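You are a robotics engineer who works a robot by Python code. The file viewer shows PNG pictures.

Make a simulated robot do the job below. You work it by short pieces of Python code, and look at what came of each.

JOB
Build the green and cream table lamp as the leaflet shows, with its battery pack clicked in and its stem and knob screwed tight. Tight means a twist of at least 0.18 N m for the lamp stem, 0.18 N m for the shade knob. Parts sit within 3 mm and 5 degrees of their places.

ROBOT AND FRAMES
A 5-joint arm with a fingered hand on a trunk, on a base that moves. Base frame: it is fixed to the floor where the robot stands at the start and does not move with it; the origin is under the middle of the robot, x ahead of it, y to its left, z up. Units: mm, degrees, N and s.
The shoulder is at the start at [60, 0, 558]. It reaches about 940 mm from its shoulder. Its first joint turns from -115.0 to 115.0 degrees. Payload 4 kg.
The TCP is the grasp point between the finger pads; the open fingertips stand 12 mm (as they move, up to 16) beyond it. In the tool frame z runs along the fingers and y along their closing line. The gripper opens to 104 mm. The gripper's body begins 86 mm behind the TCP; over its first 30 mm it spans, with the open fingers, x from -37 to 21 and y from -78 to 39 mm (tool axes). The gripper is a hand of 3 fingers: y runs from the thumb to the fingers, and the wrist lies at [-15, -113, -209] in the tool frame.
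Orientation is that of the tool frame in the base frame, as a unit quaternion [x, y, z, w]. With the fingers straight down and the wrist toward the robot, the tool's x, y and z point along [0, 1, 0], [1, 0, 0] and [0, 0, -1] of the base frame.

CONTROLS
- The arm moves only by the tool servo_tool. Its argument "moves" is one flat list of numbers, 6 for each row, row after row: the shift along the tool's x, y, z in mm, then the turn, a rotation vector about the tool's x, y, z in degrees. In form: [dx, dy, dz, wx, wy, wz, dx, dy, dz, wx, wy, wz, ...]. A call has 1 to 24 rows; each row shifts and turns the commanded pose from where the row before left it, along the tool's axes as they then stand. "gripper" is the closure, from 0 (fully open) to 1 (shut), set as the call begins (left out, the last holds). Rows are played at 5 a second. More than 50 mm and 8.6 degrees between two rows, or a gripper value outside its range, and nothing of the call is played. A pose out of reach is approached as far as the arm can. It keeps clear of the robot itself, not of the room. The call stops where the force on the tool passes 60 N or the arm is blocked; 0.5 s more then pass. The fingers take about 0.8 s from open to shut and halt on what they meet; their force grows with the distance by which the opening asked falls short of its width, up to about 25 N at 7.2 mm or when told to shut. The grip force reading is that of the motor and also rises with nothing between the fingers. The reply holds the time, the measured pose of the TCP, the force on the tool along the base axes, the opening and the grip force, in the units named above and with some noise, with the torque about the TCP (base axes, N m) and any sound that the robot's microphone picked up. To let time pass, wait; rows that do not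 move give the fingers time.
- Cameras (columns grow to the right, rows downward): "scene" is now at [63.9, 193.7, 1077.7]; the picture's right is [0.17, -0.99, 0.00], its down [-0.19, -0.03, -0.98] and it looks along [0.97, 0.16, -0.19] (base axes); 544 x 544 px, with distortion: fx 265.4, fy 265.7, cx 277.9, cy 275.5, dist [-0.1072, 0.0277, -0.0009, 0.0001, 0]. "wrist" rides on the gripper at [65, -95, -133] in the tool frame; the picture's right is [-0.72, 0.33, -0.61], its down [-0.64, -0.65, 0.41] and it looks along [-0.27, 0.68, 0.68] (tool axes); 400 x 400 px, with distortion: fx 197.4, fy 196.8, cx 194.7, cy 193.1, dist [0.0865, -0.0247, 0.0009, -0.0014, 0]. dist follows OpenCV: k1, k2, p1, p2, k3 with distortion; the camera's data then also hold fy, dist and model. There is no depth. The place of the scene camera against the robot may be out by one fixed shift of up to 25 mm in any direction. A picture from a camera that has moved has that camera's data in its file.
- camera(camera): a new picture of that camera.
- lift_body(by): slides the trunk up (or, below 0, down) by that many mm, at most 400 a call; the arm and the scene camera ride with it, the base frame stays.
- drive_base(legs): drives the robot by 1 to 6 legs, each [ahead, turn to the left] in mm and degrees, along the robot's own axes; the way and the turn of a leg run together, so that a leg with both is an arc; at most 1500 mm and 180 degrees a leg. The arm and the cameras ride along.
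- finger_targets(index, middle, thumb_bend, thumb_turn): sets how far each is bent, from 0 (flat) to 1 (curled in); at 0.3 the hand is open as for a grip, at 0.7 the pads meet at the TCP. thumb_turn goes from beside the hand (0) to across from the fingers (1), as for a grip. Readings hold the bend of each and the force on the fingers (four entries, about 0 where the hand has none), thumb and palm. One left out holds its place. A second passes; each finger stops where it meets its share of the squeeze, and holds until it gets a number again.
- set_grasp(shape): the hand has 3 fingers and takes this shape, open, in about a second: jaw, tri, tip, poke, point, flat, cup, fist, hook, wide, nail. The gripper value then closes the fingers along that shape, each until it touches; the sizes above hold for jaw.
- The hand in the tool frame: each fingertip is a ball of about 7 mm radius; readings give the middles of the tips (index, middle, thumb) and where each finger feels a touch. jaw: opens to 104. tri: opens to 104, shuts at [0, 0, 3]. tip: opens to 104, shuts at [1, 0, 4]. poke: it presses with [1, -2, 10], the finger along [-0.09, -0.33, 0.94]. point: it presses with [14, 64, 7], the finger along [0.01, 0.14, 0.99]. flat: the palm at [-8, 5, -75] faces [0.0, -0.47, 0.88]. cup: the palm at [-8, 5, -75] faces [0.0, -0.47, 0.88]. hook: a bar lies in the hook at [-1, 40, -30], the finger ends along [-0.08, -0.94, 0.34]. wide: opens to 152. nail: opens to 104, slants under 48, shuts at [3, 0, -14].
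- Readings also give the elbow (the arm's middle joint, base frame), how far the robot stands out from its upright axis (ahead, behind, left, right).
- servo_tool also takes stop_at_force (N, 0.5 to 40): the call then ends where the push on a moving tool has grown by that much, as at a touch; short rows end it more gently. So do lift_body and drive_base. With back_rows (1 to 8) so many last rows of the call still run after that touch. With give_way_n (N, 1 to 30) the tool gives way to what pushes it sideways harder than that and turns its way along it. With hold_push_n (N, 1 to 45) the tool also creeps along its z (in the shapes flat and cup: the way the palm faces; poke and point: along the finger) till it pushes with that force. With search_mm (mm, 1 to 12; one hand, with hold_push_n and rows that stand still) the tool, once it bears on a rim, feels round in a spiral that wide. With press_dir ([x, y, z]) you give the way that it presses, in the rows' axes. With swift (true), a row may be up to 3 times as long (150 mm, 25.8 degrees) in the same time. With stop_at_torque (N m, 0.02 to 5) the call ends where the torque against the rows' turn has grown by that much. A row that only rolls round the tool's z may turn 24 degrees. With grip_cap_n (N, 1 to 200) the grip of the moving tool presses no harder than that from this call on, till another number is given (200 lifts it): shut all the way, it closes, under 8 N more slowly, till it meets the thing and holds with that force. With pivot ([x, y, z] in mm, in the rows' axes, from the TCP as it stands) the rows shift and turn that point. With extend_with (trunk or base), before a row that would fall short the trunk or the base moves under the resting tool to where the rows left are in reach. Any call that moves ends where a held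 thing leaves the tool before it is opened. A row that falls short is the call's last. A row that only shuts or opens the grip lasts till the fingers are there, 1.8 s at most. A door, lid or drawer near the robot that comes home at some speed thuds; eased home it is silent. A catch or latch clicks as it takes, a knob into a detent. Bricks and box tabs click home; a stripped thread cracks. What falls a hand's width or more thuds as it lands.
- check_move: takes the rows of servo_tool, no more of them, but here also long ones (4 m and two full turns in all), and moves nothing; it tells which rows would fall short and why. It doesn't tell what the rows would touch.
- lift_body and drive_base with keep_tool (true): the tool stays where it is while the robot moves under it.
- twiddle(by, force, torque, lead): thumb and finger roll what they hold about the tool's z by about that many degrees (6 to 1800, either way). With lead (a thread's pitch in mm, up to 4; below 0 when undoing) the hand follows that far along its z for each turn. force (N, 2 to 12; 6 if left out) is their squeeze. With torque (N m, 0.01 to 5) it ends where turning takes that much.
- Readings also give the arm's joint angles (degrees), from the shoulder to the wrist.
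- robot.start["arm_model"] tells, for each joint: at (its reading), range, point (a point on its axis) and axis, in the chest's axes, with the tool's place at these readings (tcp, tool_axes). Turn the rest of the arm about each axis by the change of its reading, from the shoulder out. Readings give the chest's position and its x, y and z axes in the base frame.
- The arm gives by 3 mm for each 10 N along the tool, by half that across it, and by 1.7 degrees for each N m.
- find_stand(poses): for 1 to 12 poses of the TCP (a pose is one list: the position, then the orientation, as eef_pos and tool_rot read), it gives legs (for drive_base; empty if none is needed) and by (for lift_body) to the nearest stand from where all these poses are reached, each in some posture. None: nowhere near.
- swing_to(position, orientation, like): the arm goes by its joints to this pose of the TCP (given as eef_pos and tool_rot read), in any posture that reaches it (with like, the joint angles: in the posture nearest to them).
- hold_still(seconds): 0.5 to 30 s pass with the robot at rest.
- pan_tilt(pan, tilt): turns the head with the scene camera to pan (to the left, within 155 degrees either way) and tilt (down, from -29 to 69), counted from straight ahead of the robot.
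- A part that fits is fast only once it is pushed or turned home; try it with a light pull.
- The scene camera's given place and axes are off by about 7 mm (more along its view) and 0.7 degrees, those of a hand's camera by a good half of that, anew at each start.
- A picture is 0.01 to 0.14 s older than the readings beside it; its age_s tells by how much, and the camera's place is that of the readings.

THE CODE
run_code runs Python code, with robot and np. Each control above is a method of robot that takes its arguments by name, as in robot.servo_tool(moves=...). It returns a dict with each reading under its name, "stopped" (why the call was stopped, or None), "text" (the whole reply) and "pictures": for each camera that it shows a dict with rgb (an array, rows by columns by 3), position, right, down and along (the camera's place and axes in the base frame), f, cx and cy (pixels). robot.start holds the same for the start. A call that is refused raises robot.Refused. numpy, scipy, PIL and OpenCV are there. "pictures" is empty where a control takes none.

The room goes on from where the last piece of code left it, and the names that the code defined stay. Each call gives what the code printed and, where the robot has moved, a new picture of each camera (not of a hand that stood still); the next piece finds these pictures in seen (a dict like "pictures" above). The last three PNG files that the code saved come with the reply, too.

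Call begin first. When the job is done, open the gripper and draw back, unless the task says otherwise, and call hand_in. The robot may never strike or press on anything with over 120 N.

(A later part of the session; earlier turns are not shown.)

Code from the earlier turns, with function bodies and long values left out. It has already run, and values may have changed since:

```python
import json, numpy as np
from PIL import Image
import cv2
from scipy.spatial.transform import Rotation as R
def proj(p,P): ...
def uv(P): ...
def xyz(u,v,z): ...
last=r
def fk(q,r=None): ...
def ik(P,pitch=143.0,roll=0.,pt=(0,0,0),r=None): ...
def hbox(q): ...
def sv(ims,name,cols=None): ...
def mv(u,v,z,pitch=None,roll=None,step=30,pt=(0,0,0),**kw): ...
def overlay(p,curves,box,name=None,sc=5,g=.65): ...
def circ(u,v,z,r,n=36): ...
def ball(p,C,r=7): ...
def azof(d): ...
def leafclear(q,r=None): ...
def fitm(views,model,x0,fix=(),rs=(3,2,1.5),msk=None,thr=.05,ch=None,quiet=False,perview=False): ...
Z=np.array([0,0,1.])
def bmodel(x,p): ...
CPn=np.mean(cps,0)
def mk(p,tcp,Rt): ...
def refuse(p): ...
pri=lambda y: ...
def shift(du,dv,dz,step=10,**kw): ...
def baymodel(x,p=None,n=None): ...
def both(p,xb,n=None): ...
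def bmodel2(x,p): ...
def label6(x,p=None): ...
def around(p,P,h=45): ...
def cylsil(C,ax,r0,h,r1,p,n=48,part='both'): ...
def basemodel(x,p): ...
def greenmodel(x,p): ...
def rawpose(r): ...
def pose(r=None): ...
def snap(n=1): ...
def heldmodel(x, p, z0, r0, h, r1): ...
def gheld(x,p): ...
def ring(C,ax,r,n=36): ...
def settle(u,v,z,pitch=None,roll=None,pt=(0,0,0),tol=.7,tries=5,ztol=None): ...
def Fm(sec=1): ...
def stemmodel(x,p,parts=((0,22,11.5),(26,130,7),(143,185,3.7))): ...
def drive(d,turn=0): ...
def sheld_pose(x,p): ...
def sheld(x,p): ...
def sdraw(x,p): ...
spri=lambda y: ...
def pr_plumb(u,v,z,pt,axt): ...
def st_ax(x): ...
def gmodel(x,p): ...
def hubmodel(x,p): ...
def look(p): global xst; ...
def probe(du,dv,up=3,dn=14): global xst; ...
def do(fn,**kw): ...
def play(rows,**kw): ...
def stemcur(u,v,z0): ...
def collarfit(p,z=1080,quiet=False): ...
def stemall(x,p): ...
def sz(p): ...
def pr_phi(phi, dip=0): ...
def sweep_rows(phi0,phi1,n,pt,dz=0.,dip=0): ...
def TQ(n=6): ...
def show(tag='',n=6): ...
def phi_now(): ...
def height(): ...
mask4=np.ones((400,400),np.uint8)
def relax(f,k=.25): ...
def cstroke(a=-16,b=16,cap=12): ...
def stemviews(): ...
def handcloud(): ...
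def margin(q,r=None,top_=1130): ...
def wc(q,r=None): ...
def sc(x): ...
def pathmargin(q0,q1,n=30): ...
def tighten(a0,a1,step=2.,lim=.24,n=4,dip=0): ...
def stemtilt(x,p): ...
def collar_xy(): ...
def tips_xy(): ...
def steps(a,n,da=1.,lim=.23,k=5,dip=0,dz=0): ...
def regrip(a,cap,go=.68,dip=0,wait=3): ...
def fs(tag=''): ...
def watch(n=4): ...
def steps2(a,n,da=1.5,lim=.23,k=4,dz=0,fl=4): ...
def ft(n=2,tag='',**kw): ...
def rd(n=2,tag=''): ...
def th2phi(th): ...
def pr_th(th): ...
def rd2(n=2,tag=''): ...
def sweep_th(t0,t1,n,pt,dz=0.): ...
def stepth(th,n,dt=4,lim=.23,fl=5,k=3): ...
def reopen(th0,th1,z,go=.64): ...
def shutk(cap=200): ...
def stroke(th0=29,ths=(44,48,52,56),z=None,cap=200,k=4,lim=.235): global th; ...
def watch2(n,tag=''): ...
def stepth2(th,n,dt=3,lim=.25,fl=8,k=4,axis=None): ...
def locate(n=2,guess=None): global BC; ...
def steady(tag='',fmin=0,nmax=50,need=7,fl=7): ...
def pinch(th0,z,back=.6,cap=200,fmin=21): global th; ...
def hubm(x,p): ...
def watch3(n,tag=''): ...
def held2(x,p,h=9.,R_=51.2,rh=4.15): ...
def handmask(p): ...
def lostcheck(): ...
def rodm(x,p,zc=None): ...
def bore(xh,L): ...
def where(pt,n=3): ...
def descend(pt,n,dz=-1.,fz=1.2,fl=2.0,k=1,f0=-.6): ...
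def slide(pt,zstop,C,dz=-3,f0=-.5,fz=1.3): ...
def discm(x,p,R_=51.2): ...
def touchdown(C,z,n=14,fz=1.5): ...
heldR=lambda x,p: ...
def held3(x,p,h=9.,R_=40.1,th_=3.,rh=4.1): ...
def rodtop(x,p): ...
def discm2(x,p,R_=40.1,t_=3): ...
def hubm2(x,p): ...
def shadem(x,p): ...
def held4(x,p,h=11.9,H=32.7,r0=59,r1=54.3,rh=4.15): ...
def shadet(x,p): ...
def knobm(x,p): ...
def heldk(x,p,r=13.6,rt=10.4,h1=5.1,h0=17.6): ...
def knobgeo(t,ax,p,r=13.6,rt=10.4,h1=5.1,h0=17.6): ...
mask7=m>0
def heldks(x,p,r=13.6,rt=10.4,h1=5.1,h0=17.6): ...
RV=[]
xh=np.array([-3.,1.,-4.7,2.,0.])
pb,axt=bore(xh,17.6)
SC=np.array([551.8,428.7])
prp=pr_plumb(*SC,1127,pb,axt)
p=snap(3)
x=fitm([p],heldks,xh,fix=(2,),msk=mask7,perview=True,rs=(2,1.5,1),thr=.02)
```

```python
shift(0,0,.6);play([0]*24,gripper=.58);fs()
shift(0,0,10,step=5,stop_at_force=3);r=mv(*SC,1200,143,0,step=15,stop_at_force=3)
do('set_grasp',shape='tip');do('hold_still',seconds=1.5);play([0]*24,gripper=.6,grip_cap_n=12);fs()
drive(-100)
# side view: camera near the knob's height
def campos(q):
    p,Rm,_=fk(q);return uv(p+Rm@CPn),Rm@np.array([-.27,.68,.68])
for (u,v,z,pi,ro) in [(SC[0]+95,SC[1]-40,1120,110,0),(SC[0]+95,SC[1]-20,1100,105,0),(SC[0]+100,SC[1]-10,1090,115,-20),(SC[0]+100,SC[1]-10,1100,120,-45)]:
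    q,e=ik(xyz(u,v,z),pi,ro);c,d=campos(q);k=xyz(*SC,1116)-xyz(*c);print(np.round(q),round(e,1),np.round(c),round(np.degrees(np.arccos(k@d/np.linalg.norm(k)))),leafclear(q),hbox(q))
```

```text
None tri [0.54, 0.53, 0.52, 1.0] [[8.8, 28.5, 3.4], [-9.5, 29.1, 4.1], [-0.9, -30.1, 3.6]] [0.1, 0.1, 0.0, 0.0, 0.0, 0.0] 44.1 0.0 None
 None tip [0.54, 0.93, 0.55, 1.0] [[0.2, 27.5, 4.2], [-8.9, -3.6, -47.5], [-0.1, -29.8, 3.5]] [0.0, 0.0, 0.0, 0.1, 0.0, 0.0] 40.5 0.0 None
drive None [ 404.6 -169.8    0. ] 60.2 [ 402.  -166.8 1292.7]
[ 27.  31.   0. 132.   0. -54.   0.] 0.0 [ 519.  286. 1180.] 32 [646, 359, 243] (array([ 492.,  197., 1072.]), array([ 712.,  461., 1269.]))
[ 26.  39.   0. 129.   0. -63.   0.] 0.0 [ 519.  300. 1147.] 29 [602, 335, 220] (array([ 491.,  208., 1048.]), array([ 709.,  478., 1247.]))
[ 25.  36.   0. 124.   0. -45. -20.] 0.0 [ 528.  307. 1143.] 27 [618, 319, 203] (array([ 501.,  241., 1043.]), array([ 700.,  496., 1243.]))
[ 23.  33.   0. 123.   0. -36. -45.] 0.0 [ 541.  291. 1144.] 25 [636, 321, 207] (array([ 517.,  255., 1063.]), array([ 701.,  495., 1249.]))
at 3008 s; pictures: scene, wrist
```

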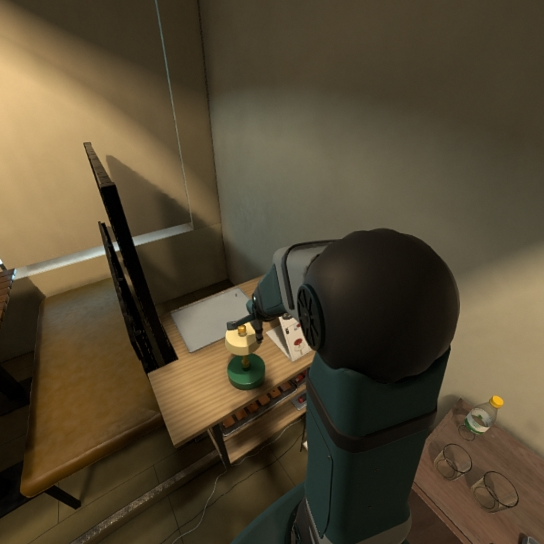

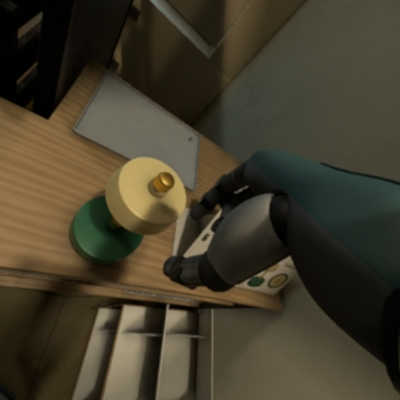

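```python
SV=(SC[0]+100,SC[1]-35,1068,115,-20)
def sideview(n=3):
    u,v,z,pi,ro=SV;p0=uv(pose()[0]);mv(p0[0],p0[1],max(p0[2],1190),None,None,stop_at_force=3) if p0[2]<1185 else None
    mv(u,v,1190,pi,ro);r=mv(u,v,z,pi,ro,step=20,stop_at_force=2.5);p=snap(n);print('cam',np.round(uv(p['position'])),r['stopped']);return p
def sideback():
    u,v,z,pi,ro=SV;mv(u,v,1190,pi,ro,stop_at_force=3);mv(*SC,1190,143,0)
q,e=ik(xyz(*SV[:3]),*SV[3:]);print(np.round(q),e,campos(q)[0],hbox(q),leafclear(q))
ps0=sideview(4);p=ps0
def upright(p,C,h=30,sc=12,g=.7,grid=True):
    n=(p['position']-C)*[1,1,0];n/=np.linalg.norm(n);e=np.cross(Z,n)
    a=np.arange(-h,h,1/sc);aa,bb=np.meshgrid(a,-a);P=C+aa[...,None]*e+bb[...,None]*Z
    m=proj(p,P.reshape(-1,3)).reshape(*aa.shape,2).astype(np.float32);im=cv2.remap(p['rgb'],m[...,0],m[...,1],cv2.INTER_CUBIC);im=(255*(im/255.)**g).astype(np.uint8)
    if grid:
        for z in range(int(C[2]-h)//5*5+5,int(C[2]+h),5):
            y=int((C[2]+h-z)*sc);cv2.line(im,(0,y),(25,y),(0,255,255));cv2.putText(im,str(z),(28,y+4),0,.4,(0,255,255))
    return im
Image.fromarray(upright(p,xyz(*SC,1118))).save('a.png')
```

```text
[ 26.  38.   0. 128.   0. -51. -20.] 2.5421149729252077e-13 [ 526.31340128  284.16946724 1120.58253236] (array([ 499.,  217., 1021.]), array([ 701.,  471., 1221.])) [605, 329, 213]
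cam [ 524.  286. 1122.] None
at 3017 s; pictures: scene, wrist, a.png
```

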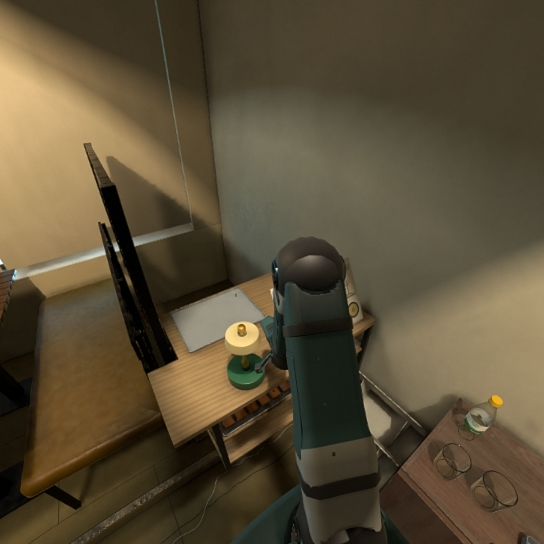

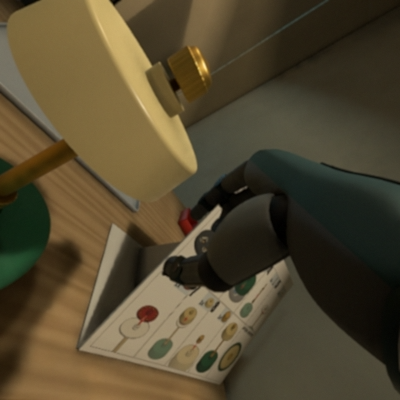

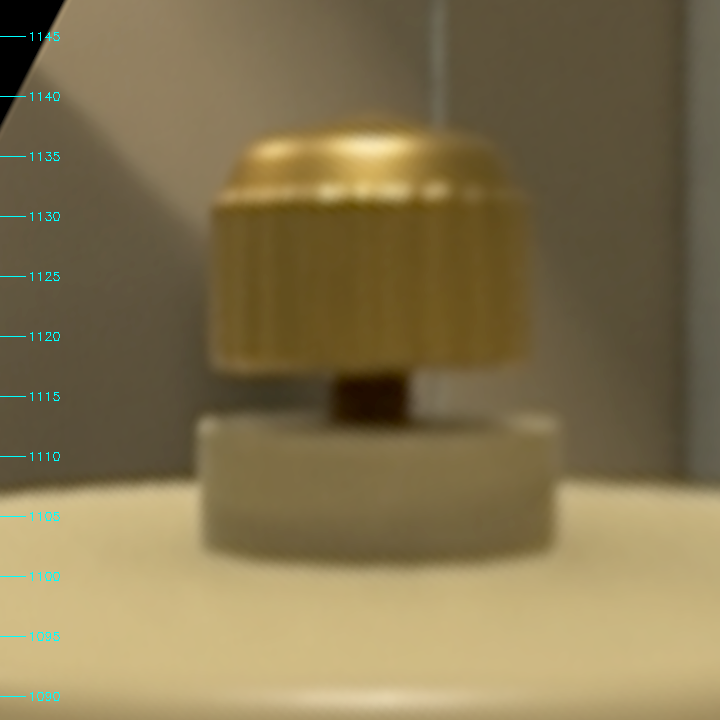

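```python
sideback();SC=np.array([552.3,428.8]);PT=np.array([.3,-.4,3.3])
def knobw(x,p): return knobgeo(xyz(*x[:3]),Z,p,13.5,10.4,5.1,18.6)
def locknob(n=2,z=1136):
    gs=[]
    for i in range(n):
        p=snap(2);x=fitm([p],shadet,[*SC,1113.6,0,0],fix=(2,3,4),msk=mask4,perview=True,rs=(4,3,2,1.5),thr=.03,quiet=True);gs.append(x[:2])
        if i<n-1: shift(0,0,.5*(-1)**i)
    return np.mean(gs,0)
mv(*SC,1150,143,0,pt=PT,stop_at_force=3);print(settle(*SC,1148,143,0,pt=PT,tol=.5));print('shade',locknob(2),'base',locate(2))
mv(*SC,1126,143,0,pt=PT,step=6,stop_at_force=2.5);print(settle(*SC,1126,143,0,pt=PT,tol=.4,tries=6));print(where(PT))
play([0]*18,gripper=.68);fs()
r=do('twiddle',by=360,force=6,lead=1.5);print(r['text'][:900]);print(where(PT))
p=snap(2);overlay(p,[],(140,190,240,290),'a.png',sc=7)
```

```text
[ 552.5  429.4 1147.8]
shade [552.28225857 427.32995077] base [552.99826396 427.86176358]
[ 552.2  428.7 1125.7]
(array([ 552.22677066,  428.73796812, 1125.69525255]), array([-0.01565807, -0.08130425, -0.05      ]))
 None tip [0.57, 0.93, 0.56, 1.0] [[-0.1, 23.8, 3.6], [-8.9, -3.6, -47.5], [-0.2, -25.0, 3.7]] [0.0, 0.0, 0.0, 0.0, 0.1, 0.0] 34.3 0.0 None
   >> twiddle {'fingers rolled': 361.0, 'strokes': 10}
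time: 3061.0
eef_pos: [691.6, 105.9, 1128.7]
tool_rot: [0.393, 0.92, -0.001, 0.001]
wrist_force: [-0.4, -0.7, 0.3]
mean force: [0.16, 0.26, 0.37]
torque: [-0.01, -0.02, 0.01]
width: 23.5
grip_force: 0.0
shape: tip
bend: [0.6, 0.92, 0.64, 1.0]
finger forces: [0.1, 0.1, 0.0, 0.0, 0.0, 0.1]
fingertips: [[6.9, 18.3, 5.5], [-8.9, -3.2, -45.6], [-7.6, -23.5, 4.0]]
joint angles: [16.6, 26.6, 0.0, 112.2, 0.0, 4.3, -0.2]
elbow: [432.6, -164.5, 1578.9]
trunk travel left (down, up): [-806.0, 184.0]
robot x, y, heading: [270.3, -345.6, 60.2]
stands out: [648.0, 286.0, 326.0, 326.0]
chest position: [267.3, -345.6, 1292.8]
chest axes: [[0.4955, 0.8686, 0.0], [-0.8686, 0.4955, -0.0001], [0.0, 0.0001, 1.0]]
head pan, tilt: [-34.9, 35.1]
fingers rolled: 361.0
strokes: 10
(array([ 552.12897123,  428.52870911, 1125.0582593 ]), array([ 0.07420122, -0.0234464 , -0.05666667]))
at 3063 s; pictures: scene, wrist, a.png
```

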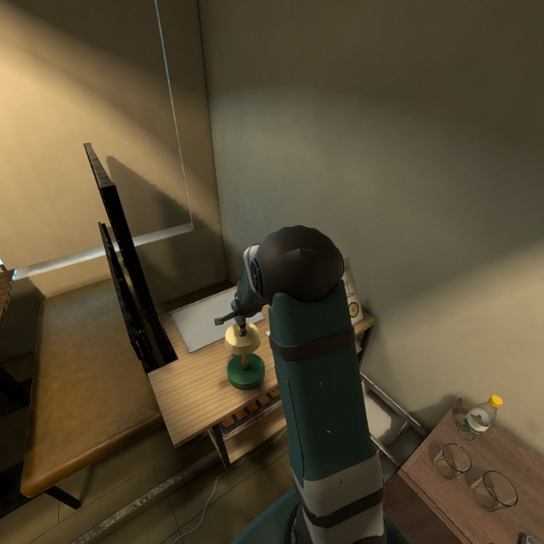

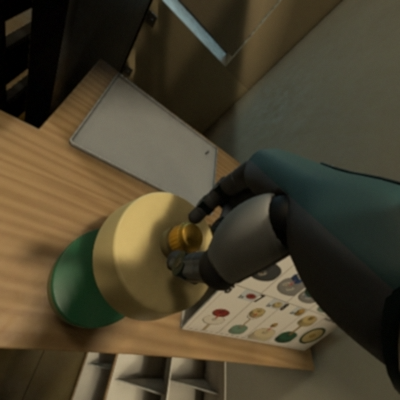

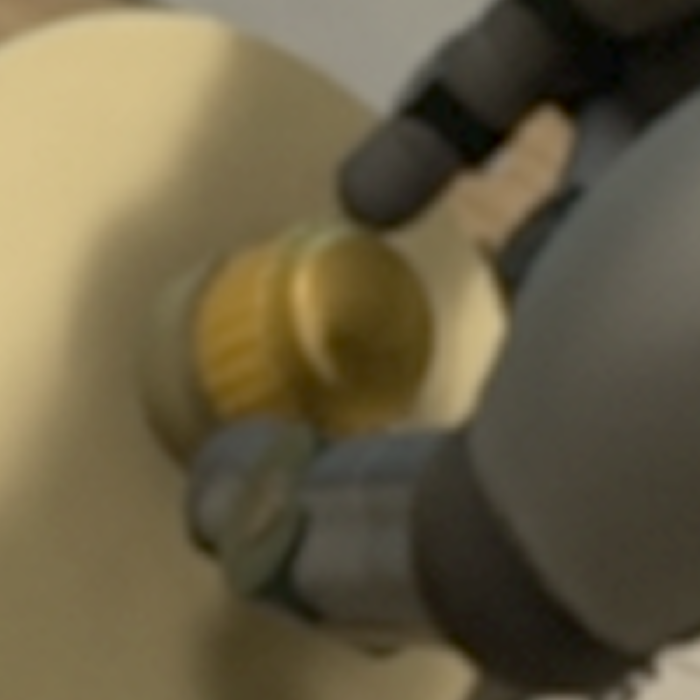

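```python
def away():
    play([0]*18,gripper=.58);shift(0,0,10,step=5,stop_at_force=3);mv(*SC,1190,143,0,step=15,stop_at_force=3)
away();ps1=sideview(4)
sv([upright(ps0,xyz(*SC,1118),h=24),upright(ps1,xyz(*SC,1118),h=24)],'a.png')
```

```text
cam [ 524.  288. 1123.] None
at 3076 s; pictures: scene, wrist, a.png
```

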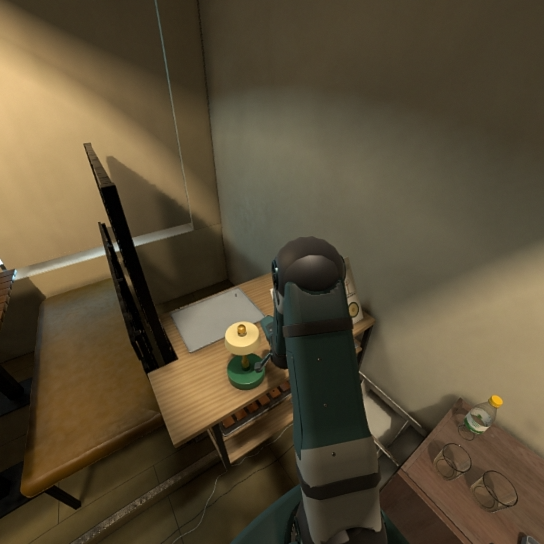

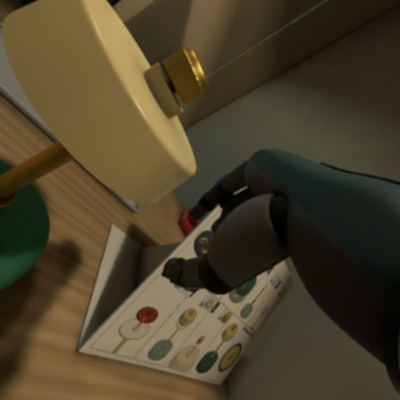

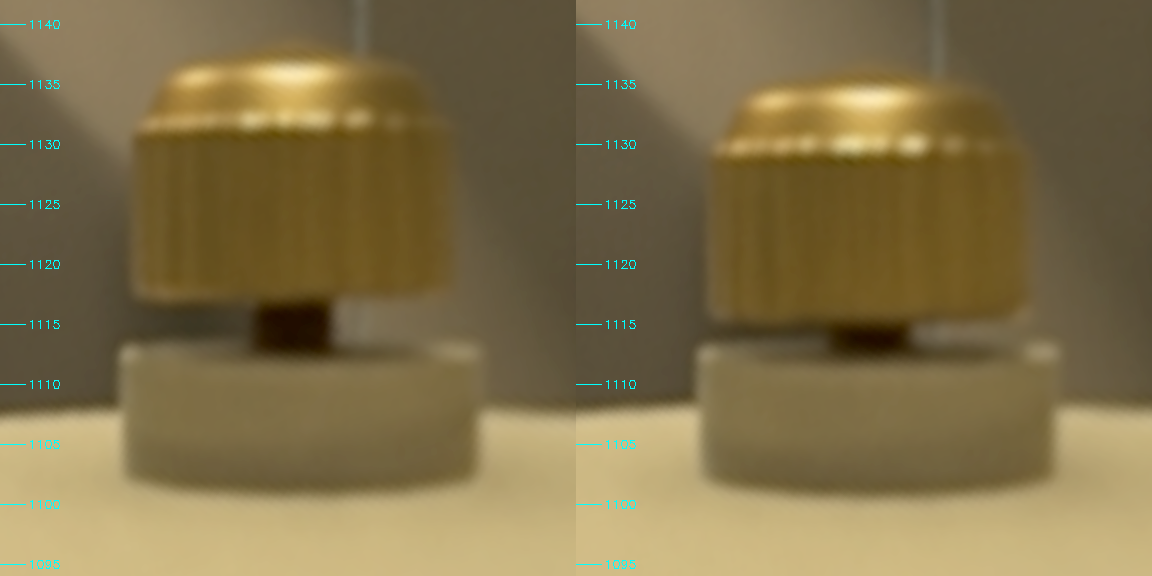

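```python
sideback();SC=np.array([552.2,428.4])
mv(*SC,1150,143,0,pt=PT,stop_at_force=3);print(settle(*SC,1148,143,0,pt=PT,tol=.5));print('shade',locknob(2),'base',locate(2))
mv(*SC,1123.5,143,0,pt=PT,step=6,stop_at_force=2.5);print(settle(*SC,1123.5,143,0,pt=PT,tol=.4,tries=6));print(where(PT))
play([0]*18,gripper=.68)
r=do('twiddle',by=560,force=7,lead=2.);print(r['stopped'],r['text'][-260:]);print(where(PT));fs()
away();ps2=sideview(4)
sv([upright(ps1,xyz(*SC,1118),h=24),upright(ps2,xyz(*SC,1118),h=24)],'a.png')
```

```text
[ 552.1  428.5 1147.9]
shade [551.72830241 427.99998536] base [552.47091615 428.7221557 ]
[ 552.   428.5 1123.9]
(array([ 551.9577483 ,  428.48430342, 1123.86099397]), array([-0.09054461, -0.04296649, -0.08666667]))
   >> twiddle {'fingers rolled': 559.0, 'strokes': 15}
None  heading: [270.3, -345.5, 60.2]
stands out: [651.0, 286.0, 326.0, 326.0]
chest position: [267.3, -345.6, 1292.8]
chest axes: [[0.4954, 0.8686, 0.0], [-0.8686, 0.4954, -0.0001], [0.0, 0.0001, 1.0]]
head pan, tilt: [-34.9, 35.1]
fingers rolled: 559.0
strokes: 15
(array([ 552.11243098,  428.69504791, 1120.96122422]), array([-0.1148562 ,  0.09618991, -0.04666667]))
 None tip [0.58, 0.93, 0.58, 1.0] [[-0.1, 22.5, 4.1], [-7.3, -3.6, -46.8], [-0.3, -23.4, 3.4]] [0.0, 0.0, 0.0, 0.0, 0.0, 0.1] 32.4 0.0 None
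cam [ 524.  287. 1123.] None
at 3142 s; pictures: scene, wrist, a.png
```

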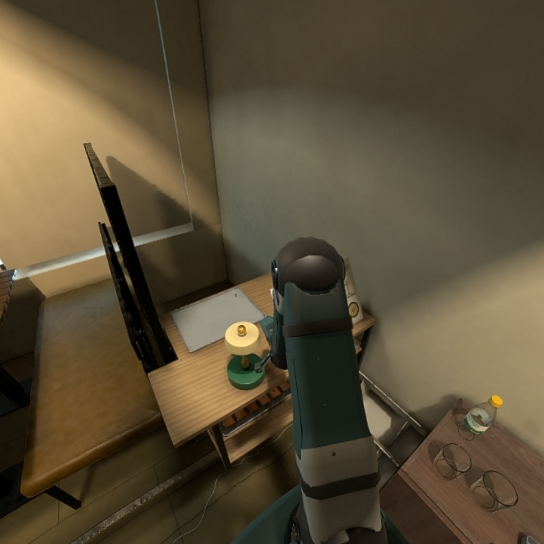

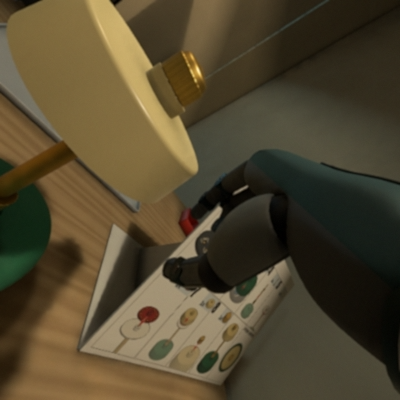

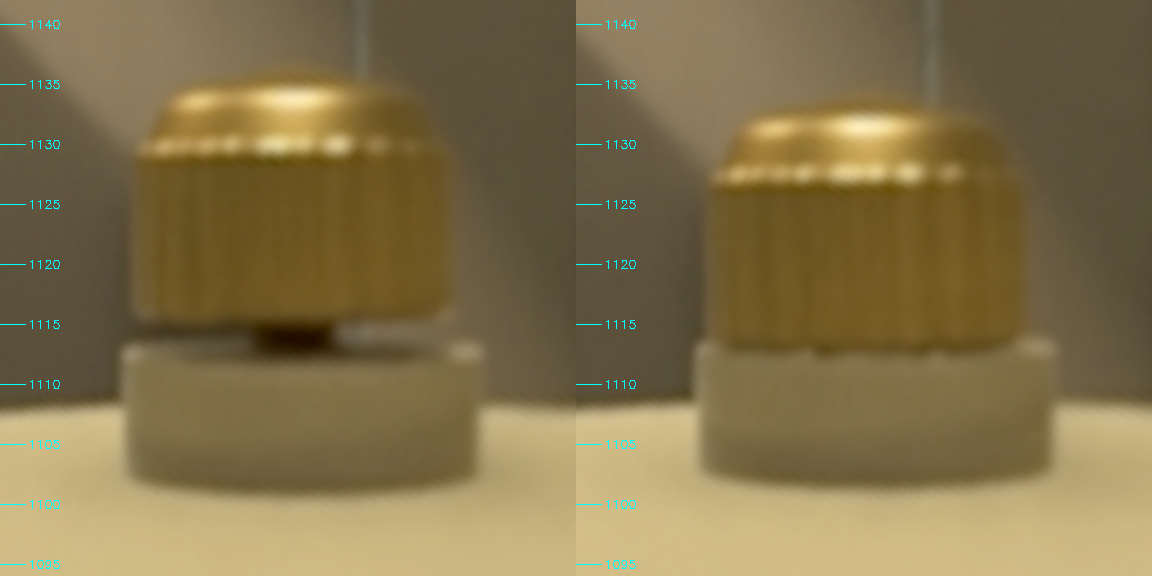

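```python
sideback()
mv(*SC,1150,143,0,pt=PT,stop_at_force=3);print(settle(*SC,1148,143,0,pt=PT,tol=.5));print('shade',locknob(2),'base',locate(2))
ZN=1121.5
mv(*SC,ZN,143,0,pt=PT,step=6,stop_at_force=2.5);print(settle(*SC,ZN,143,0,pt=PT,tol=.4,tries=6))
play([0]*18,gripper=.68)
r=do('twiddle',by=110,force=11);print(r['stopped'],r['text'][-60:]);fs()
play([0]*18,gripper=.62);print('shade',locknob(2),'base',locate(2))
th=0;play(sweep_th(0,18,6,PT),stop_at_force=2.5);th=18
gs=[]
for i in range(3):
    print('shade',locknob(1),'base',locate(1));shift(0,0,.4*(-1)**i)
p=snap(3);overlay(p,[circ(*SC,1127,13.5),circ(*SC,1113.3,13.5)]+[ball(p,p['tcp']+p['Rt']@np.array(t)) for t in p['tips']],(140,190,240,290),'a.png',sc=8)
```

```text
[ 552.8  428.5 1148.6]
shade [552.40880515 427.52157942] base [553.28252532 428.24307054]
[ 552.   428.5 1121.9]
   >> twiddle {'fingers rolled': 115.0, 'strokes': 4}
None ad pan, tilt: [-34.9, 35.1]
fingers rolled: 115.0
strokes: 4
 None tip [0.59, 0.95, 0.6, 1.0] [[5.1, 20.0, 4.6], [-8.1, -3.5, -50.0], [-5.3, -22.3, 3.0]] [0.0, 0.1, 0.0, 0.0, 0.0, 0.1] 28.1 0.0 None
shade [551.84832941 427.80247947] base [552.5767056  428.54138347]
shade [551.73658904 427.45691768] base [552.4559682  427.94327336]
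shade [551.72654499 427.48331333] base [552.53711053 427.8560273 ]
shade [551.71983283 427.47062291] base [552.47121435 427.96731324]
at 3185 s; pictures: scene, wrist, a.png
```

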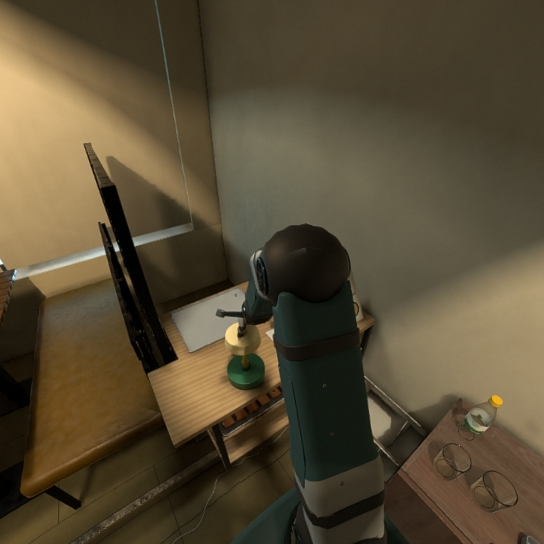

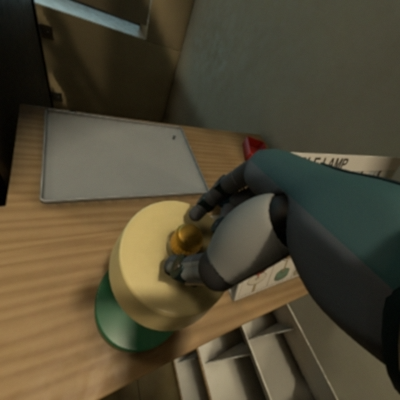

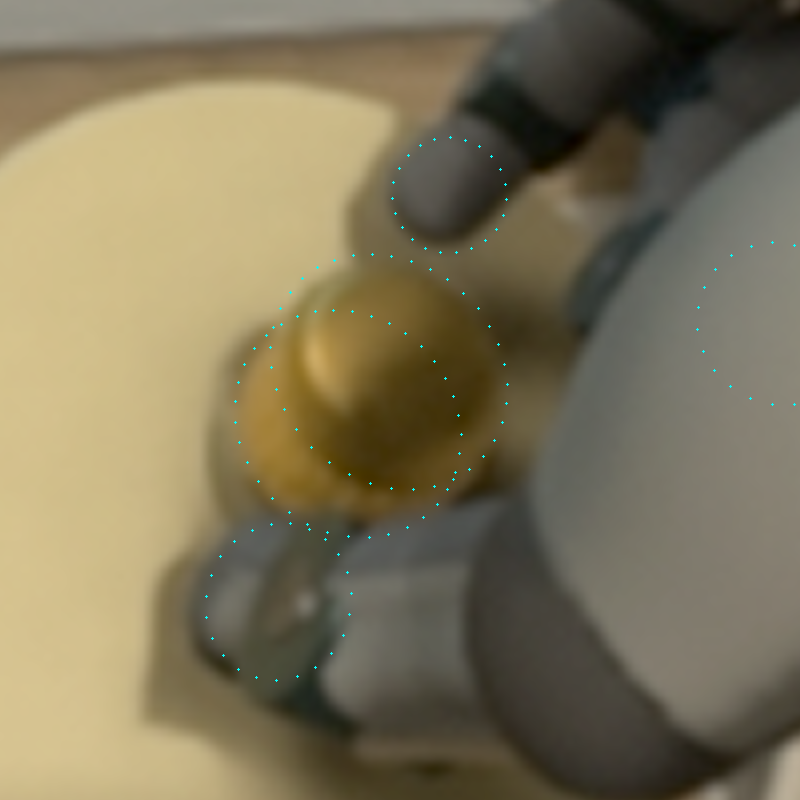

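```python
SC=np.array([552.1,427.8]);PT=np.array([.5,-.3,3.3])
def ease(f,k=.22,thr=1.3):
    if np.hypot(*f[:2])>thr: shift(np.clip(f[0]*k,-1,1),np.clip(f[1]*k,-1,1),0)
def stepk(th,n,dt=2.5,lim=.24,fl=5.,k=4):
    best=0
    for i in range(n):
        play(sweep_th(th,th+dt,2,PT));th+=dt
        tz,f,ff=rd2(k,f'{th} {th2phi(th):.1f}');p,Rm=pose();m=uv(p+Rm@PT)[:2]-SC
        ta=tz+(m[0]*f[1]-m[1]*f[0])/1000;print('      about the axis',round(ta,3));best=max(best,ta)
        if ta>lim or np.hypot(*f[:2])>fl or min(ff)<3 or ta<best-.06: break
        ease(f,thr=2.)
    return th,best
print(settle(*SC,ZN,*pr_th(th),pt=PT,tol=.4,tries=6));play([0]*18,gripper=.68);rd2(4,'free')
play([0]*42,gripper=1,grip_cap_n=12);ok=steady('12',7,need=6,fl=4.5);tz,f,ff=rd2(4);print(last.get('touch'))
if ok:
    ease(f);th,best=stepk(th,6,lim=.12,fl=4);print(last.get('touch'))
```

```text
[ 552.3  427.9 1121.2]
free Tz -0.0 Fuv [-0.  -0.1  0. ] ff [0.0, 0.1] tips [0.0, 22.8, 4.5] [0.1, -24.7, 2.5] mid [ 552.1  427.4 1121.1] az 40.3
12 12 4.9/5.4 4.8/5.4 6.1/6.8 7.3/8.0 5.3/6.4 9.6/9.8 10.1/11.5 10.2/11.5 10.1/11.4 10.1/11.6 10.1/11.4 10.2/11.4
 Tz 0.001 Fuv [-3.6  1.   0.2] ff [10.2, 11.3] tips [0.0, 16.9, 3.5] [-0.3, -18.9, 2.9] mid [ 550.9  427.1 1121. ] az 40.1
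[[-0.5, 13.1, 2.9], None, [-1.0, -12.4, 0.8]]
20.5 24.9 Tz 0.065 Fuv [-0.4  2.1 -0.2] ff [12.3, 9.8] tips [0.0, 16.9, 3.5] [0.3, -18.4, 1.1] mid [ 550.   428.1 1122.2] az 42.7
      about the axis 0.061
23.0 27.4 Tz 0.059 Fuv [ 0.2  1.2 -0.2] ff [11.5, 10.1] tips [0.3, 16.9, 4.9] [-1.0, -17.9, 2.2] mid [ 550.5  428.6 1120.5] az 42.3
      about the axis 0.057
25.5 29.7 Tz 0.052 Fuv [-0.3 -0.  -0. ] ff [10.7, 9.9] tips [0.3, 16.9, 4.9] [-1.1, -17.8, 2.8] mid [ 550.5  429.2 1120.6] az 45.0
      about the axis 0.053
28.0 31.9 Tz 0.072 Fuv [-0.7  0.6  0.1] ff [11.0, 9.9] tips [0.3, 16.9, 4.9] [1.3, -17.5, 2.4] mid [ 550.   429.2 1120.9] az 50.4
      about the axis 0.072
30.5 33.9 Tz 0.056 Fuv [-1.1  1.7  0.1] ff [11.1, 10.1] tips [0.3, 16.9, 4.9] [1.3, -17.5, 2.4] mid [ 549.6  430.5 1121.1] az 52.4
      about the axis 0.055
33.0 35.8 Tz 0.05 Fuv [-1.3  1.2  0.2] ff [10.6, 10.4] tips [0.3, 16.9, 4.9] [1.3, -17.5, 2.4] mid [ 549.8  430.9 1121.5] az 54.2
      about the axis 0.051
[[-0.5, 12.5, 3.2], None, [-1.2, -13.2, 2.0]]
at 3218 s; pictures: scene, wrist
```

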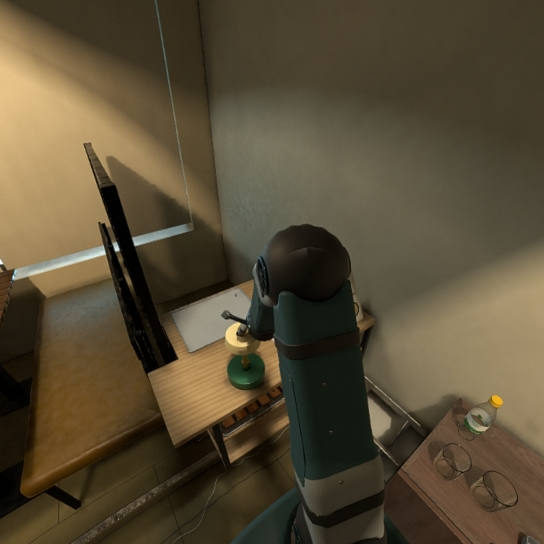

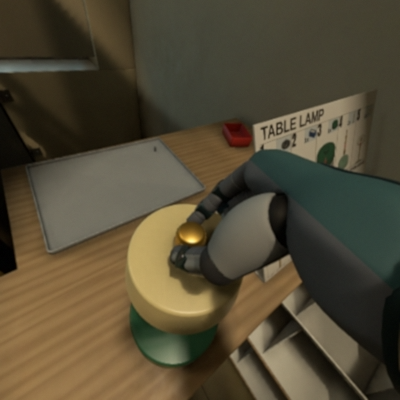

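```python
def rel():
    """knob axis relative to the pinch middle, from the camera: along the closing line, and forward"""
    p=snap(1);x=fitm([p],shadet,[*SC,1113.6,0,0],fix=(2,3,4),msk=mask4,perview=True,rs=(5,3,2,1.5),thr=.03,quiet=True)[:2]+[.4,.3]
    m=uv(p['tcp']+p['Rt']@PT);az=np.radians(azof(p['Rt'][:,1]));d=m[:2]-x
    return x,np.array([d@[np.sin(az),np.cos(az)],d@[-np.cos(az),np.sin(az)]]),m
def pinchk(th0,cap,back=.4,fmin=None):
    global th,SC
    play([0]*18,gripper=.64)
    if abs(th-th0)>.1: play(sweep_th(th,th0,max(2,int(abs(th-th0)/4)),PT),stop_at_force=2.5)
    th=th0;az=np.radians(azof(pose()[1][:,1]));fw=np.array([-np.cos(az),np.sin(az)]);cl=np.array([np.sin(az),np.cos(az)])
    settle(*(SC-fw*back),ZN,*pr_th(th),pt=PT,tol=.4,tries=4)
    for i in range(4):
        x,d,m=rel();e=d-[0,-back]
        if np.abs(e).max()<.3: break
        shift(*(-(e[0]*cl+e[1]*fw)*.9),0)
    SC=x;print('axis',np.round(x,1),'rel',np.round(d,1),'z',round(m[2],1))
    play([0]*42,gripper=1,grip_cap_n=min(cap,12))
    if not steady('12',7,need=4,fl=4.8): return False
    rd2(2);print('   ',np.round(rel()[1],1),last.get('touch'))
    if cap>12:
        play([0]*12,gripper=1,grip_cap_n=cap)
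        if not steady(str(cap),fmin or min(cap,25)*.8,fl=5.2): return False
        rd2(3);print('   ',np.round(rel()[1],1),last.get('touch'))
    return True
def stepk(n,dt=2.5,lim=.24,fl=5.2,k=4):
    global th
    best=0;m0=where(PT,2)[0]
    for i in range(n):
        play(sweep_th(th,th+dt,2,PT));th+=dt
        tz,f,ff=rd2(k,f'{th} {th2phi(th):.1f}');x,d,m=rel();mm=m[:2]-x
        ta=tz+(mm[0]*f[1]-mm[1]*f[0])/1000;print('      about the axis',round(ta,3),'axis',np.round(x,1),'rel',np.round(d,1));best=max(best,ta)
        if ta>lim or np.hypot(*f[:2])>fl or min(ff)<3 or ta<best-.07 or abs(d[1])>4.5: break
        e=m0[:2]-m[:2]
        if np.hypot(*e)>.6: shift(*np.clip(e*.6+f[:2]*.08,-.8,.8),0)
    return best
if pinchk(16,17): print(stepk(9))
```

```text
axis [552.3 428.8] rel [ 0.5 -0.5] z 1121.2
12 4 9.8/9.9 9.7/10.0 9.8/10.0 9.9/10.0
 Tz 0.009 Fuv [-0.2 -0.5  0.1] ff [9.9, 10.0] tips [0.1, 17.8, 3.2] [0.0, -18.5, 2.2] mid [ 552.9  427.9 1121.5] az 38.2
    [-0.2 -0.1] [[-0.7, 13.6, 2.6], None, [0.8, -13.8, 1.7]]
17 7 14.5/15.2 14.5/15.1 14.5/15.2 14.5/15.1 14.6/15.2 14.5/15.0 14.4/15.1
 Tz 0.049 Fuv [ 0.4 -1.2  0.2] ff [14.5, 15.2] tips [0.1, 17.8, 3.2] [0.7, -17.8, 2.7] mid [ 552.8  428.4 1121.4] az 39.5
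    [-0.3  0. ] [[0.4, 12.8, 3.1], None, [1.1, -13.3, 1.3]]
18.5 22.8 Tz 0.066 Fuv [-0.8 -0.3  0. ] ff [14.7, 15.4] tips [0.1, 17.8, 3.2] [0.7, -17.8, 2.7] mid [ 552.9  428.4 1121.7] az 42.4
      about the axis 0.066 axis [552.7 428.6] rel [-0.4  0.1]
21.0 25.4 Tz 0.072 Fuv [ 0.3 -0.2  0.1] ff [14.8, 14.7] tips [0.3, 17.1, 4.0] [0.4, -18.0, 1.9] mid [ 552.4  428.  1122.1] az 43.2
      about the axis 0.073 axis [552.6 428.8] rel [-0.6 -0. ]
23.5 27.9 Tz 0.092 Fuv [ 1.4 -1.6 -0.1] ff [14.8, 15.0] tips [0.3, 17.1, 4.0] [0.4, -18.0, 1.9] mid [ 552.2  428.2 1122.1] az 45.7
      about the axis 0.093 axis [552.6 428.9] rel [-0.7  0.3]
26.0 30.2 Tz 0.081 Fuv [-0.2 -1.   0.1] ff [14.7, 15.7] tips [0.0, 17.3, 3.2] [0.4, -18.0, 1.9] mid [ 552.4  428.2 1122. ] az 49.0
      about the axis 0.081 axis [552.1 429.4] rel [-0.6 -0. ]
28.5 32.3 Tz 0.076 Fuv [-2.6  0.   0.1] ff [14.1, 15.9] tips [-0.5, 16.3, 4.3] [1.2, -18.4, 2.0] mid [ 552.2  427.3 1122. ] az 52.4
      about the axis 0.075 axis [552.1 428.8] rel [-0.3 -0.7]
31.0 34.3 Tz 0.08 Fuv [-2.1  0.6 -0.1] ff [14.1, 15.3] tips [-0.5, 16.3, 4.3] [-1.2, -19.0, 2.6] mid [ 551.9  426.6 1121.2] az 51.3
      about the axis 0.079 axis [552.7 428.7] rel [-0.4 -0.4]
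33.5 36.2 Tz 0.101 Fuv [-2.6 -0.  -0.1] ff [14.1, 16.2] tips [-0.5, 16.3, 4.3] [-1.2, -19.0, 2.6] mid [ 552.   426.7 1121. ] az 53.3
      about the axis 0.099 axis [552.5 428.6] rel [-0.3 -0.5]
36.0 37.9 Tz 0.06 Fuv [-1.8 -1.2 -0. ] ff [13.6, 16.0] tips [2.3, 17.1, 4.0] [0.3, -18.5, 3.3] mid [ 551.8  428.1 1122.1] az 54.4
      about the axis 0.057 axis [552.  428.9] rel [-0.3 -1.3]
38.5 39.5 Tz 0.115 Fuv [ 0.1 -0.5 -0. ] ff [15.2, 15.6] tips [0.2, 17.1, 4.1] [0.3, -18.5, 3.3] mid [ 552.2  428.  1122.6] az 58.6
      about the axis 0.115 axis [552.8 428.9] rel [-0.4 -0.5]
0.11466383782052529
at 3273 s; pictures: scene, wrist
```

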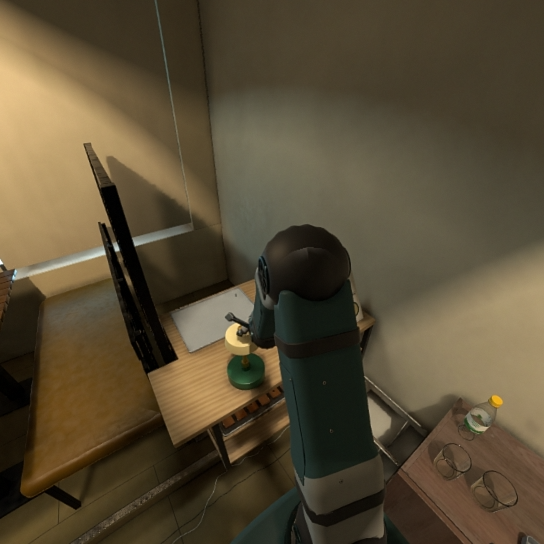

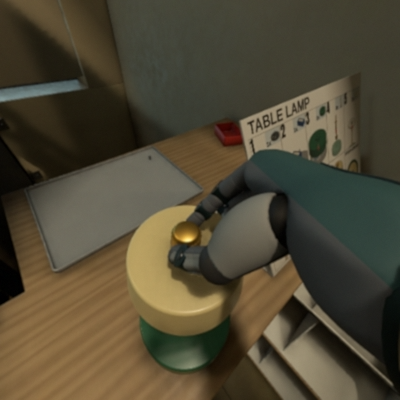

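```python
for cap in (18,20):
    if not pinchk(16,cap): break
    b=stepk(7,dt=3.5);print('best',b)
    if b>.22: break
```

```text
axis [552.5 429.2] rel [-0.3 -0.4] z 1121.6
12 50 4.8/4.8 4.8/4.8 4.8/4.8 4.7/4.7 4.7/4.8 4.7/4.8 4.7/4.7 4.7/4.8 4.7/4.8 4.7/4.8 4.7/4.9 4.6/4.8 4.7/4.8 4.7/4.7 4.6/4.8 4.7/4.8
at 3307 s; pictures: scene, wrist
```

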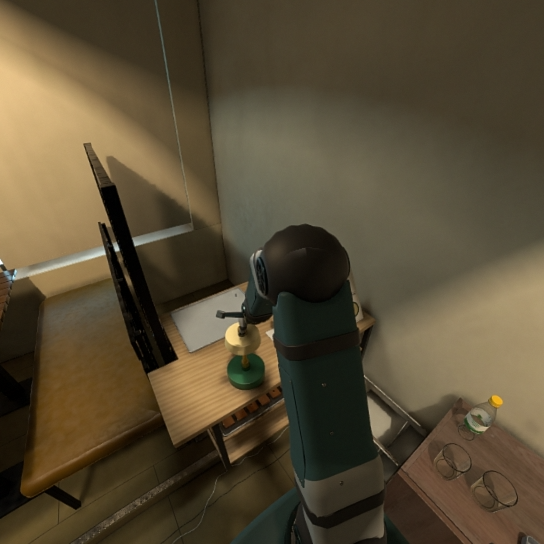

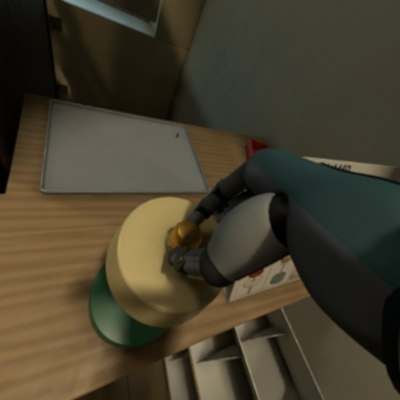

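```python
def steady(tag='',fmin=0,nmax=50,need=7,fl=7):
    L=[]
    for i in range(nmax):
        do('hold_still',seconds=.5);L.append((last['finger forces'][0],last['finger forces'][4]));f=np.hypot(*last['mean force'][:2])
        if f>fl or (i>3 and min(L[-1])<1.5): print(tag,'ABORT',f,L[-4:]);play([0]*12,gripper=.6);return False
        if len(L)>=need and np.ptp(np.array(L[-need:]),axis=0).max()<.45 and np.mean(L[-1])>fmin: break
        if len(L)>=14 and np.ptp(np.array(L[-14:]),axis=0).max()<.45: print(tag,'stuck',L[-1]);return False
    print(tag,len(L),' '.join(f'{a}/{b}' for a,b in L[-10:]));return len(L)<nmax
def go(cap,th0=16,n=7,dt=3.5,lim=.24,tries=3):
    for t in range(tries):
        if pinchk(th0,cap):
            b=stepk(n,dt=dt,lim=lim);print('best',b);return b
    return None
b=go(18)
if b is not None and b<.22: b=go(20)
```

```text
axis [552.3 429.1] rel [-0.1 -0.5] z 1121.4
12 stuck (3.6, 4.4)
axis [552.9 428.6] rel [-0.1 -0.7] z 1121.4
12 stuck (4.8, 5.2)
axis [552.9 428.7] rel [-0.1 -0.7] z 1121.3
12 stuck (5.2, 5.1)
at 3353 s; pictures: scene, wrist
```

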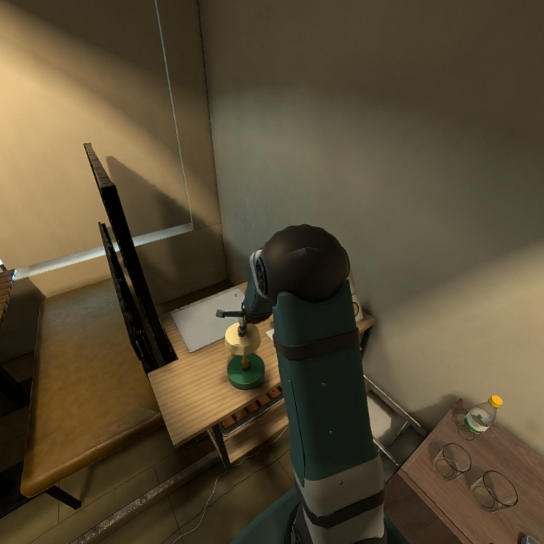

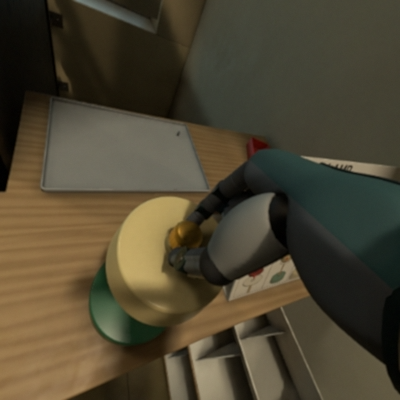

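```python
fs();rd2(3)
for i in range(3): do('hold_still',seconds=.5);print(last.get('touch'),last['grip_force'])
ZN=1123.
b=go(18,tries=1)
```

```text
None tip [0.62, 1.0, 0.61, 1.0] [[0.5, 17.4, 4.0], [-9.2, -1.6, -58.5], [0.2, -19.6, 2.9]] [5.2, 0.0, 0.1, 0.0, 5.1, 0.0] 22.6 5.6 [[0.5, 13.0, 3.8], None, [1.1, -13.7, 2.9]]
 Tz -0.017 Fuv [ 0.7 -0.3  0. ] ff [5.2, 4.9] tips [0.5, 17.4, 4.0] [0.2, -19.6, 2.9] mid [ 553.1  427.4 1121.4] az 37.8
[[1.1, 13.2, 3.9], None, [0.7, -13.4, 2.5]] 5.0
[[0.6, 13.0, 3.6], None, [1.0, -14.3, 3.2]] 5.1
[[1.1, 12.0, 4.2], None, [1.0, -13.9, 3.3]] 5.8
axis [552.4 428.8] rel [ 0.1 -0.4] z 1122.7
12 stuck (5.4, 5.4)
at 3369 s; pictures: scene, wrist
```

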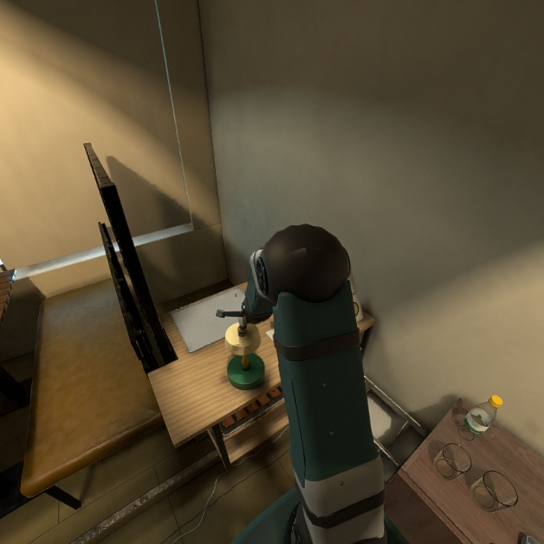

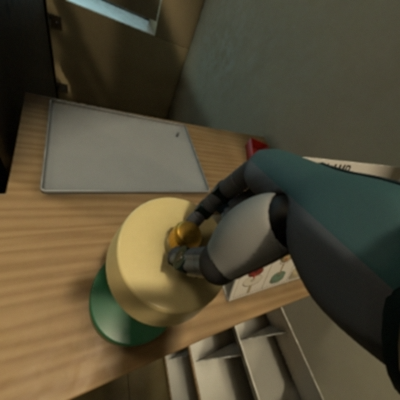

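```python
play([0]*12,gripper=1,grip_cap_n=18);ok=steady('18',13,fl=5.2);rd2(3);print(np.round(rel()[1],1),last['grip_force'],last['bend'])
if not ok:
    shift(0,0,-1);ok=steady('after a move',13,fl=5.2);rd2(3)
if ok: print(stepk(7,dt=3.5))
```

```text
18 stuck (7.7, 8.0)
 Tz -0.004 Fuv [ 0.4 -0.9  0.2] ff [7.6, 8.0] tips [-0.3, 17.1, 4.3] [1.3, -19.9, 3.5] mid [ 552.1  426.9 1121.9] az 40.9
[-0.3 -1.1] 8.4 [0.62, 1.0, 0.61, 1.0]
after a move stuck (8.0, 8.1)
 Tz -0.02 Fuv [-0.4  0.   1.9] ff [8.0, 8.1] tips [-0.3, 17.1, 4.3] [0.1, -18.6, 2.4] mid [ 553.4  427.3 1122.3] az 38.6
at 3388 s; pictures: scene, wrist
```

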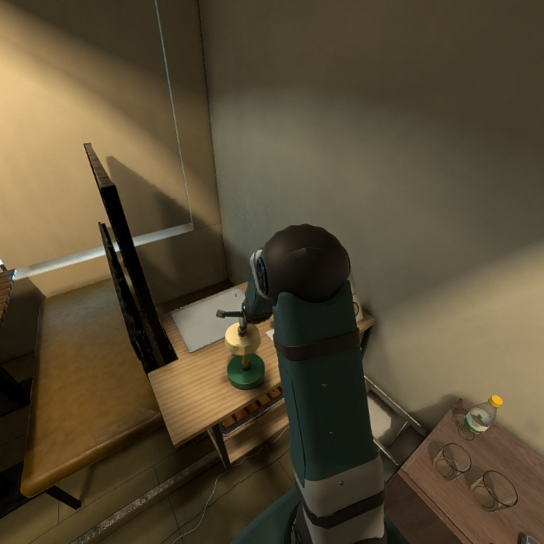

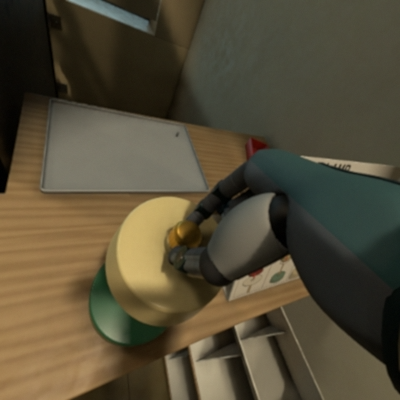

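```python
play([0]*24,gripper=.55,grip_cap_n=12);fs()
shift(0,0,50,step=12,stop_at_force=2.5)
do('set_grasp',shape='tip');do('hold_still',seconds=1.5);play([0]*24,gripper=.6);fs()
ZN=1121.8
mv(*SC,1150,*pr_th(th),pt=PT,stop_at_force=2.5);settle(*SC,1148,*pr_th(th),pt=PT);mv(*SC,ZN,*pr_th(th),pt=PT,step=6,stop_at_force=2.5)
b=go(18,tries=1);fs()
```

```text
None tip [0.51, 0.93, 0.52, 1.0] [[-0.1, 29.7, 4.1], [-9.7, -4.3, -47.6], [-0.3, -32.0, 3.2]] [0.0, 0.0, 0.1, 0.1, 0.0, 0.0] 46.8 0.0 None
 None tip [0.54, 0.93, 0.54, 1.0] [[0.5, 28.7, 3.7], [-9.7, -4.3, -47.6], [-0.2, -29.0, 2.7]] [0.0, 0.0, 0.0, 0.0, 0.0, 0.0] 42.1 0.0 None
axis [552.7 429.3] rel [-0.2  0.4] z 1121.4
12 4 10.8/10.4 10.8/10.3 10.8/10.3 10.7/10.3
 Tz -0.014 Fuv [ 0.8  0.1 -0.1] ff [11.2, 11.0] tips [0.0, 16.9, 3.9] [-0.1, -20.1, 2.7] mid [ 552.5  427.5 1121.9] az 38.5
    [ 0.1 -0.8] [[0.8, 13.1, 3.6], None, [-0.4, -14.2, 2.0]]
18 stuck (7.9, 7.9)
 None tip [0.62, 1.0, 0.61, 1.0] [[0.0, 16.9, 3.9], [-9.5, -3.2, -57.7], [-0.1, -20.1, 2.7]] [7.9, 0.1, 0.0, 0.0, 7.9, 0.0] 21.3 8.1 [[1.0, 12.7, 4.5], None, [0.9, -13.9, 3.0]]
at 3427 s; pictures: scene, wrist
```

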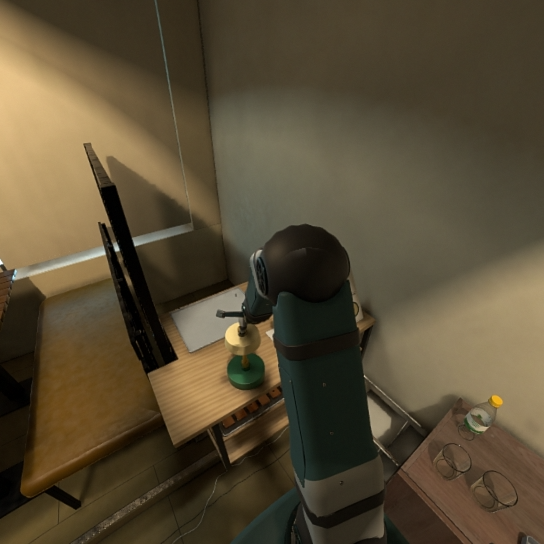

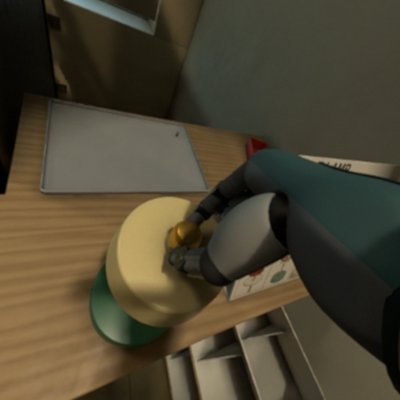

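```python
play([0]*24,gripper=.64,grip_cap_n=12);fs()
x,d,m=rel();print(np.round(d,1))
az=np.radians(azof(pose()[1][:,1]));fw=np.array([-np.cos(az),np.sin(az)]);cl=np.array([np.sin(az),np.cos(az)]);e=d-[0,-.4]
if np.abs(e).max()>.35: shift(*(-(e[0]*cl+e[1]*fw)*.9),0)
play([0]*36,gripper=.86,grip_cap_n=12);ok=steady('12',7,need=4,fl=4.8);fs()
play([0]*12,gripper=.86,grip_cap_n=19);ok=steady('19',14,fl=5.2);fs();rd2(3);print(np.round(rel()[1],1))
if ok: print(stepk(7,dt=3.5))
```

```text
None tip [0.54, 0.93, 0.55, 1.0] [[0.4, 25.8, 3.6], [-8.6, -4.2, -47.7], [-0.1, -26.8, 2.6]] [0.0, 0.0, 0.0, 0.0, 0.0, 0.0] 37.8 0.1 None
[-0.1 -0.6]
12 4 9.4/9.6 9.4/9.6 9.5/9.7 9.4/10.0
 None tip [0.62, 1.0, 0.61, 1.0] [[1.6, 17.2, 2.8], [-8.2, -2.9, -58.9], [-0.1, -18.5, 3.6]] [9.4, 0.1, 0.0, 0.1, 10.0, 0.0] 24.1 12.3 [[1.9, 12.8, 3.9], None, [1.2, -14.2, 2.6]]
19 stuck (8.4, 7.7)
 None tip [0.62, 1.0, 0.61, 1.0] [[0.2, 16.8, 3.7], [-8.2, -2.9, -58.9], [0.3, -19.1, 3.5]] [8.4, 0.0, 0.0, 0.0, 7.7, 0.1] 22.5 8.4 [[1.3, 12.0, 4.5], None, [1.2, -14.4, 2.7]]
 Tz -0.003 Fuv [ 1.5 -0.5  0.5] ff [8.4, 7.8] tips [0.2, 16.8, 3.7] [0.3, -19.1, 3.5] mid [ 552.7  427.7 1121.3] az 39.2
[ 0.1 -1.2]
at 3458 s; pictures: scene, wrist
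```

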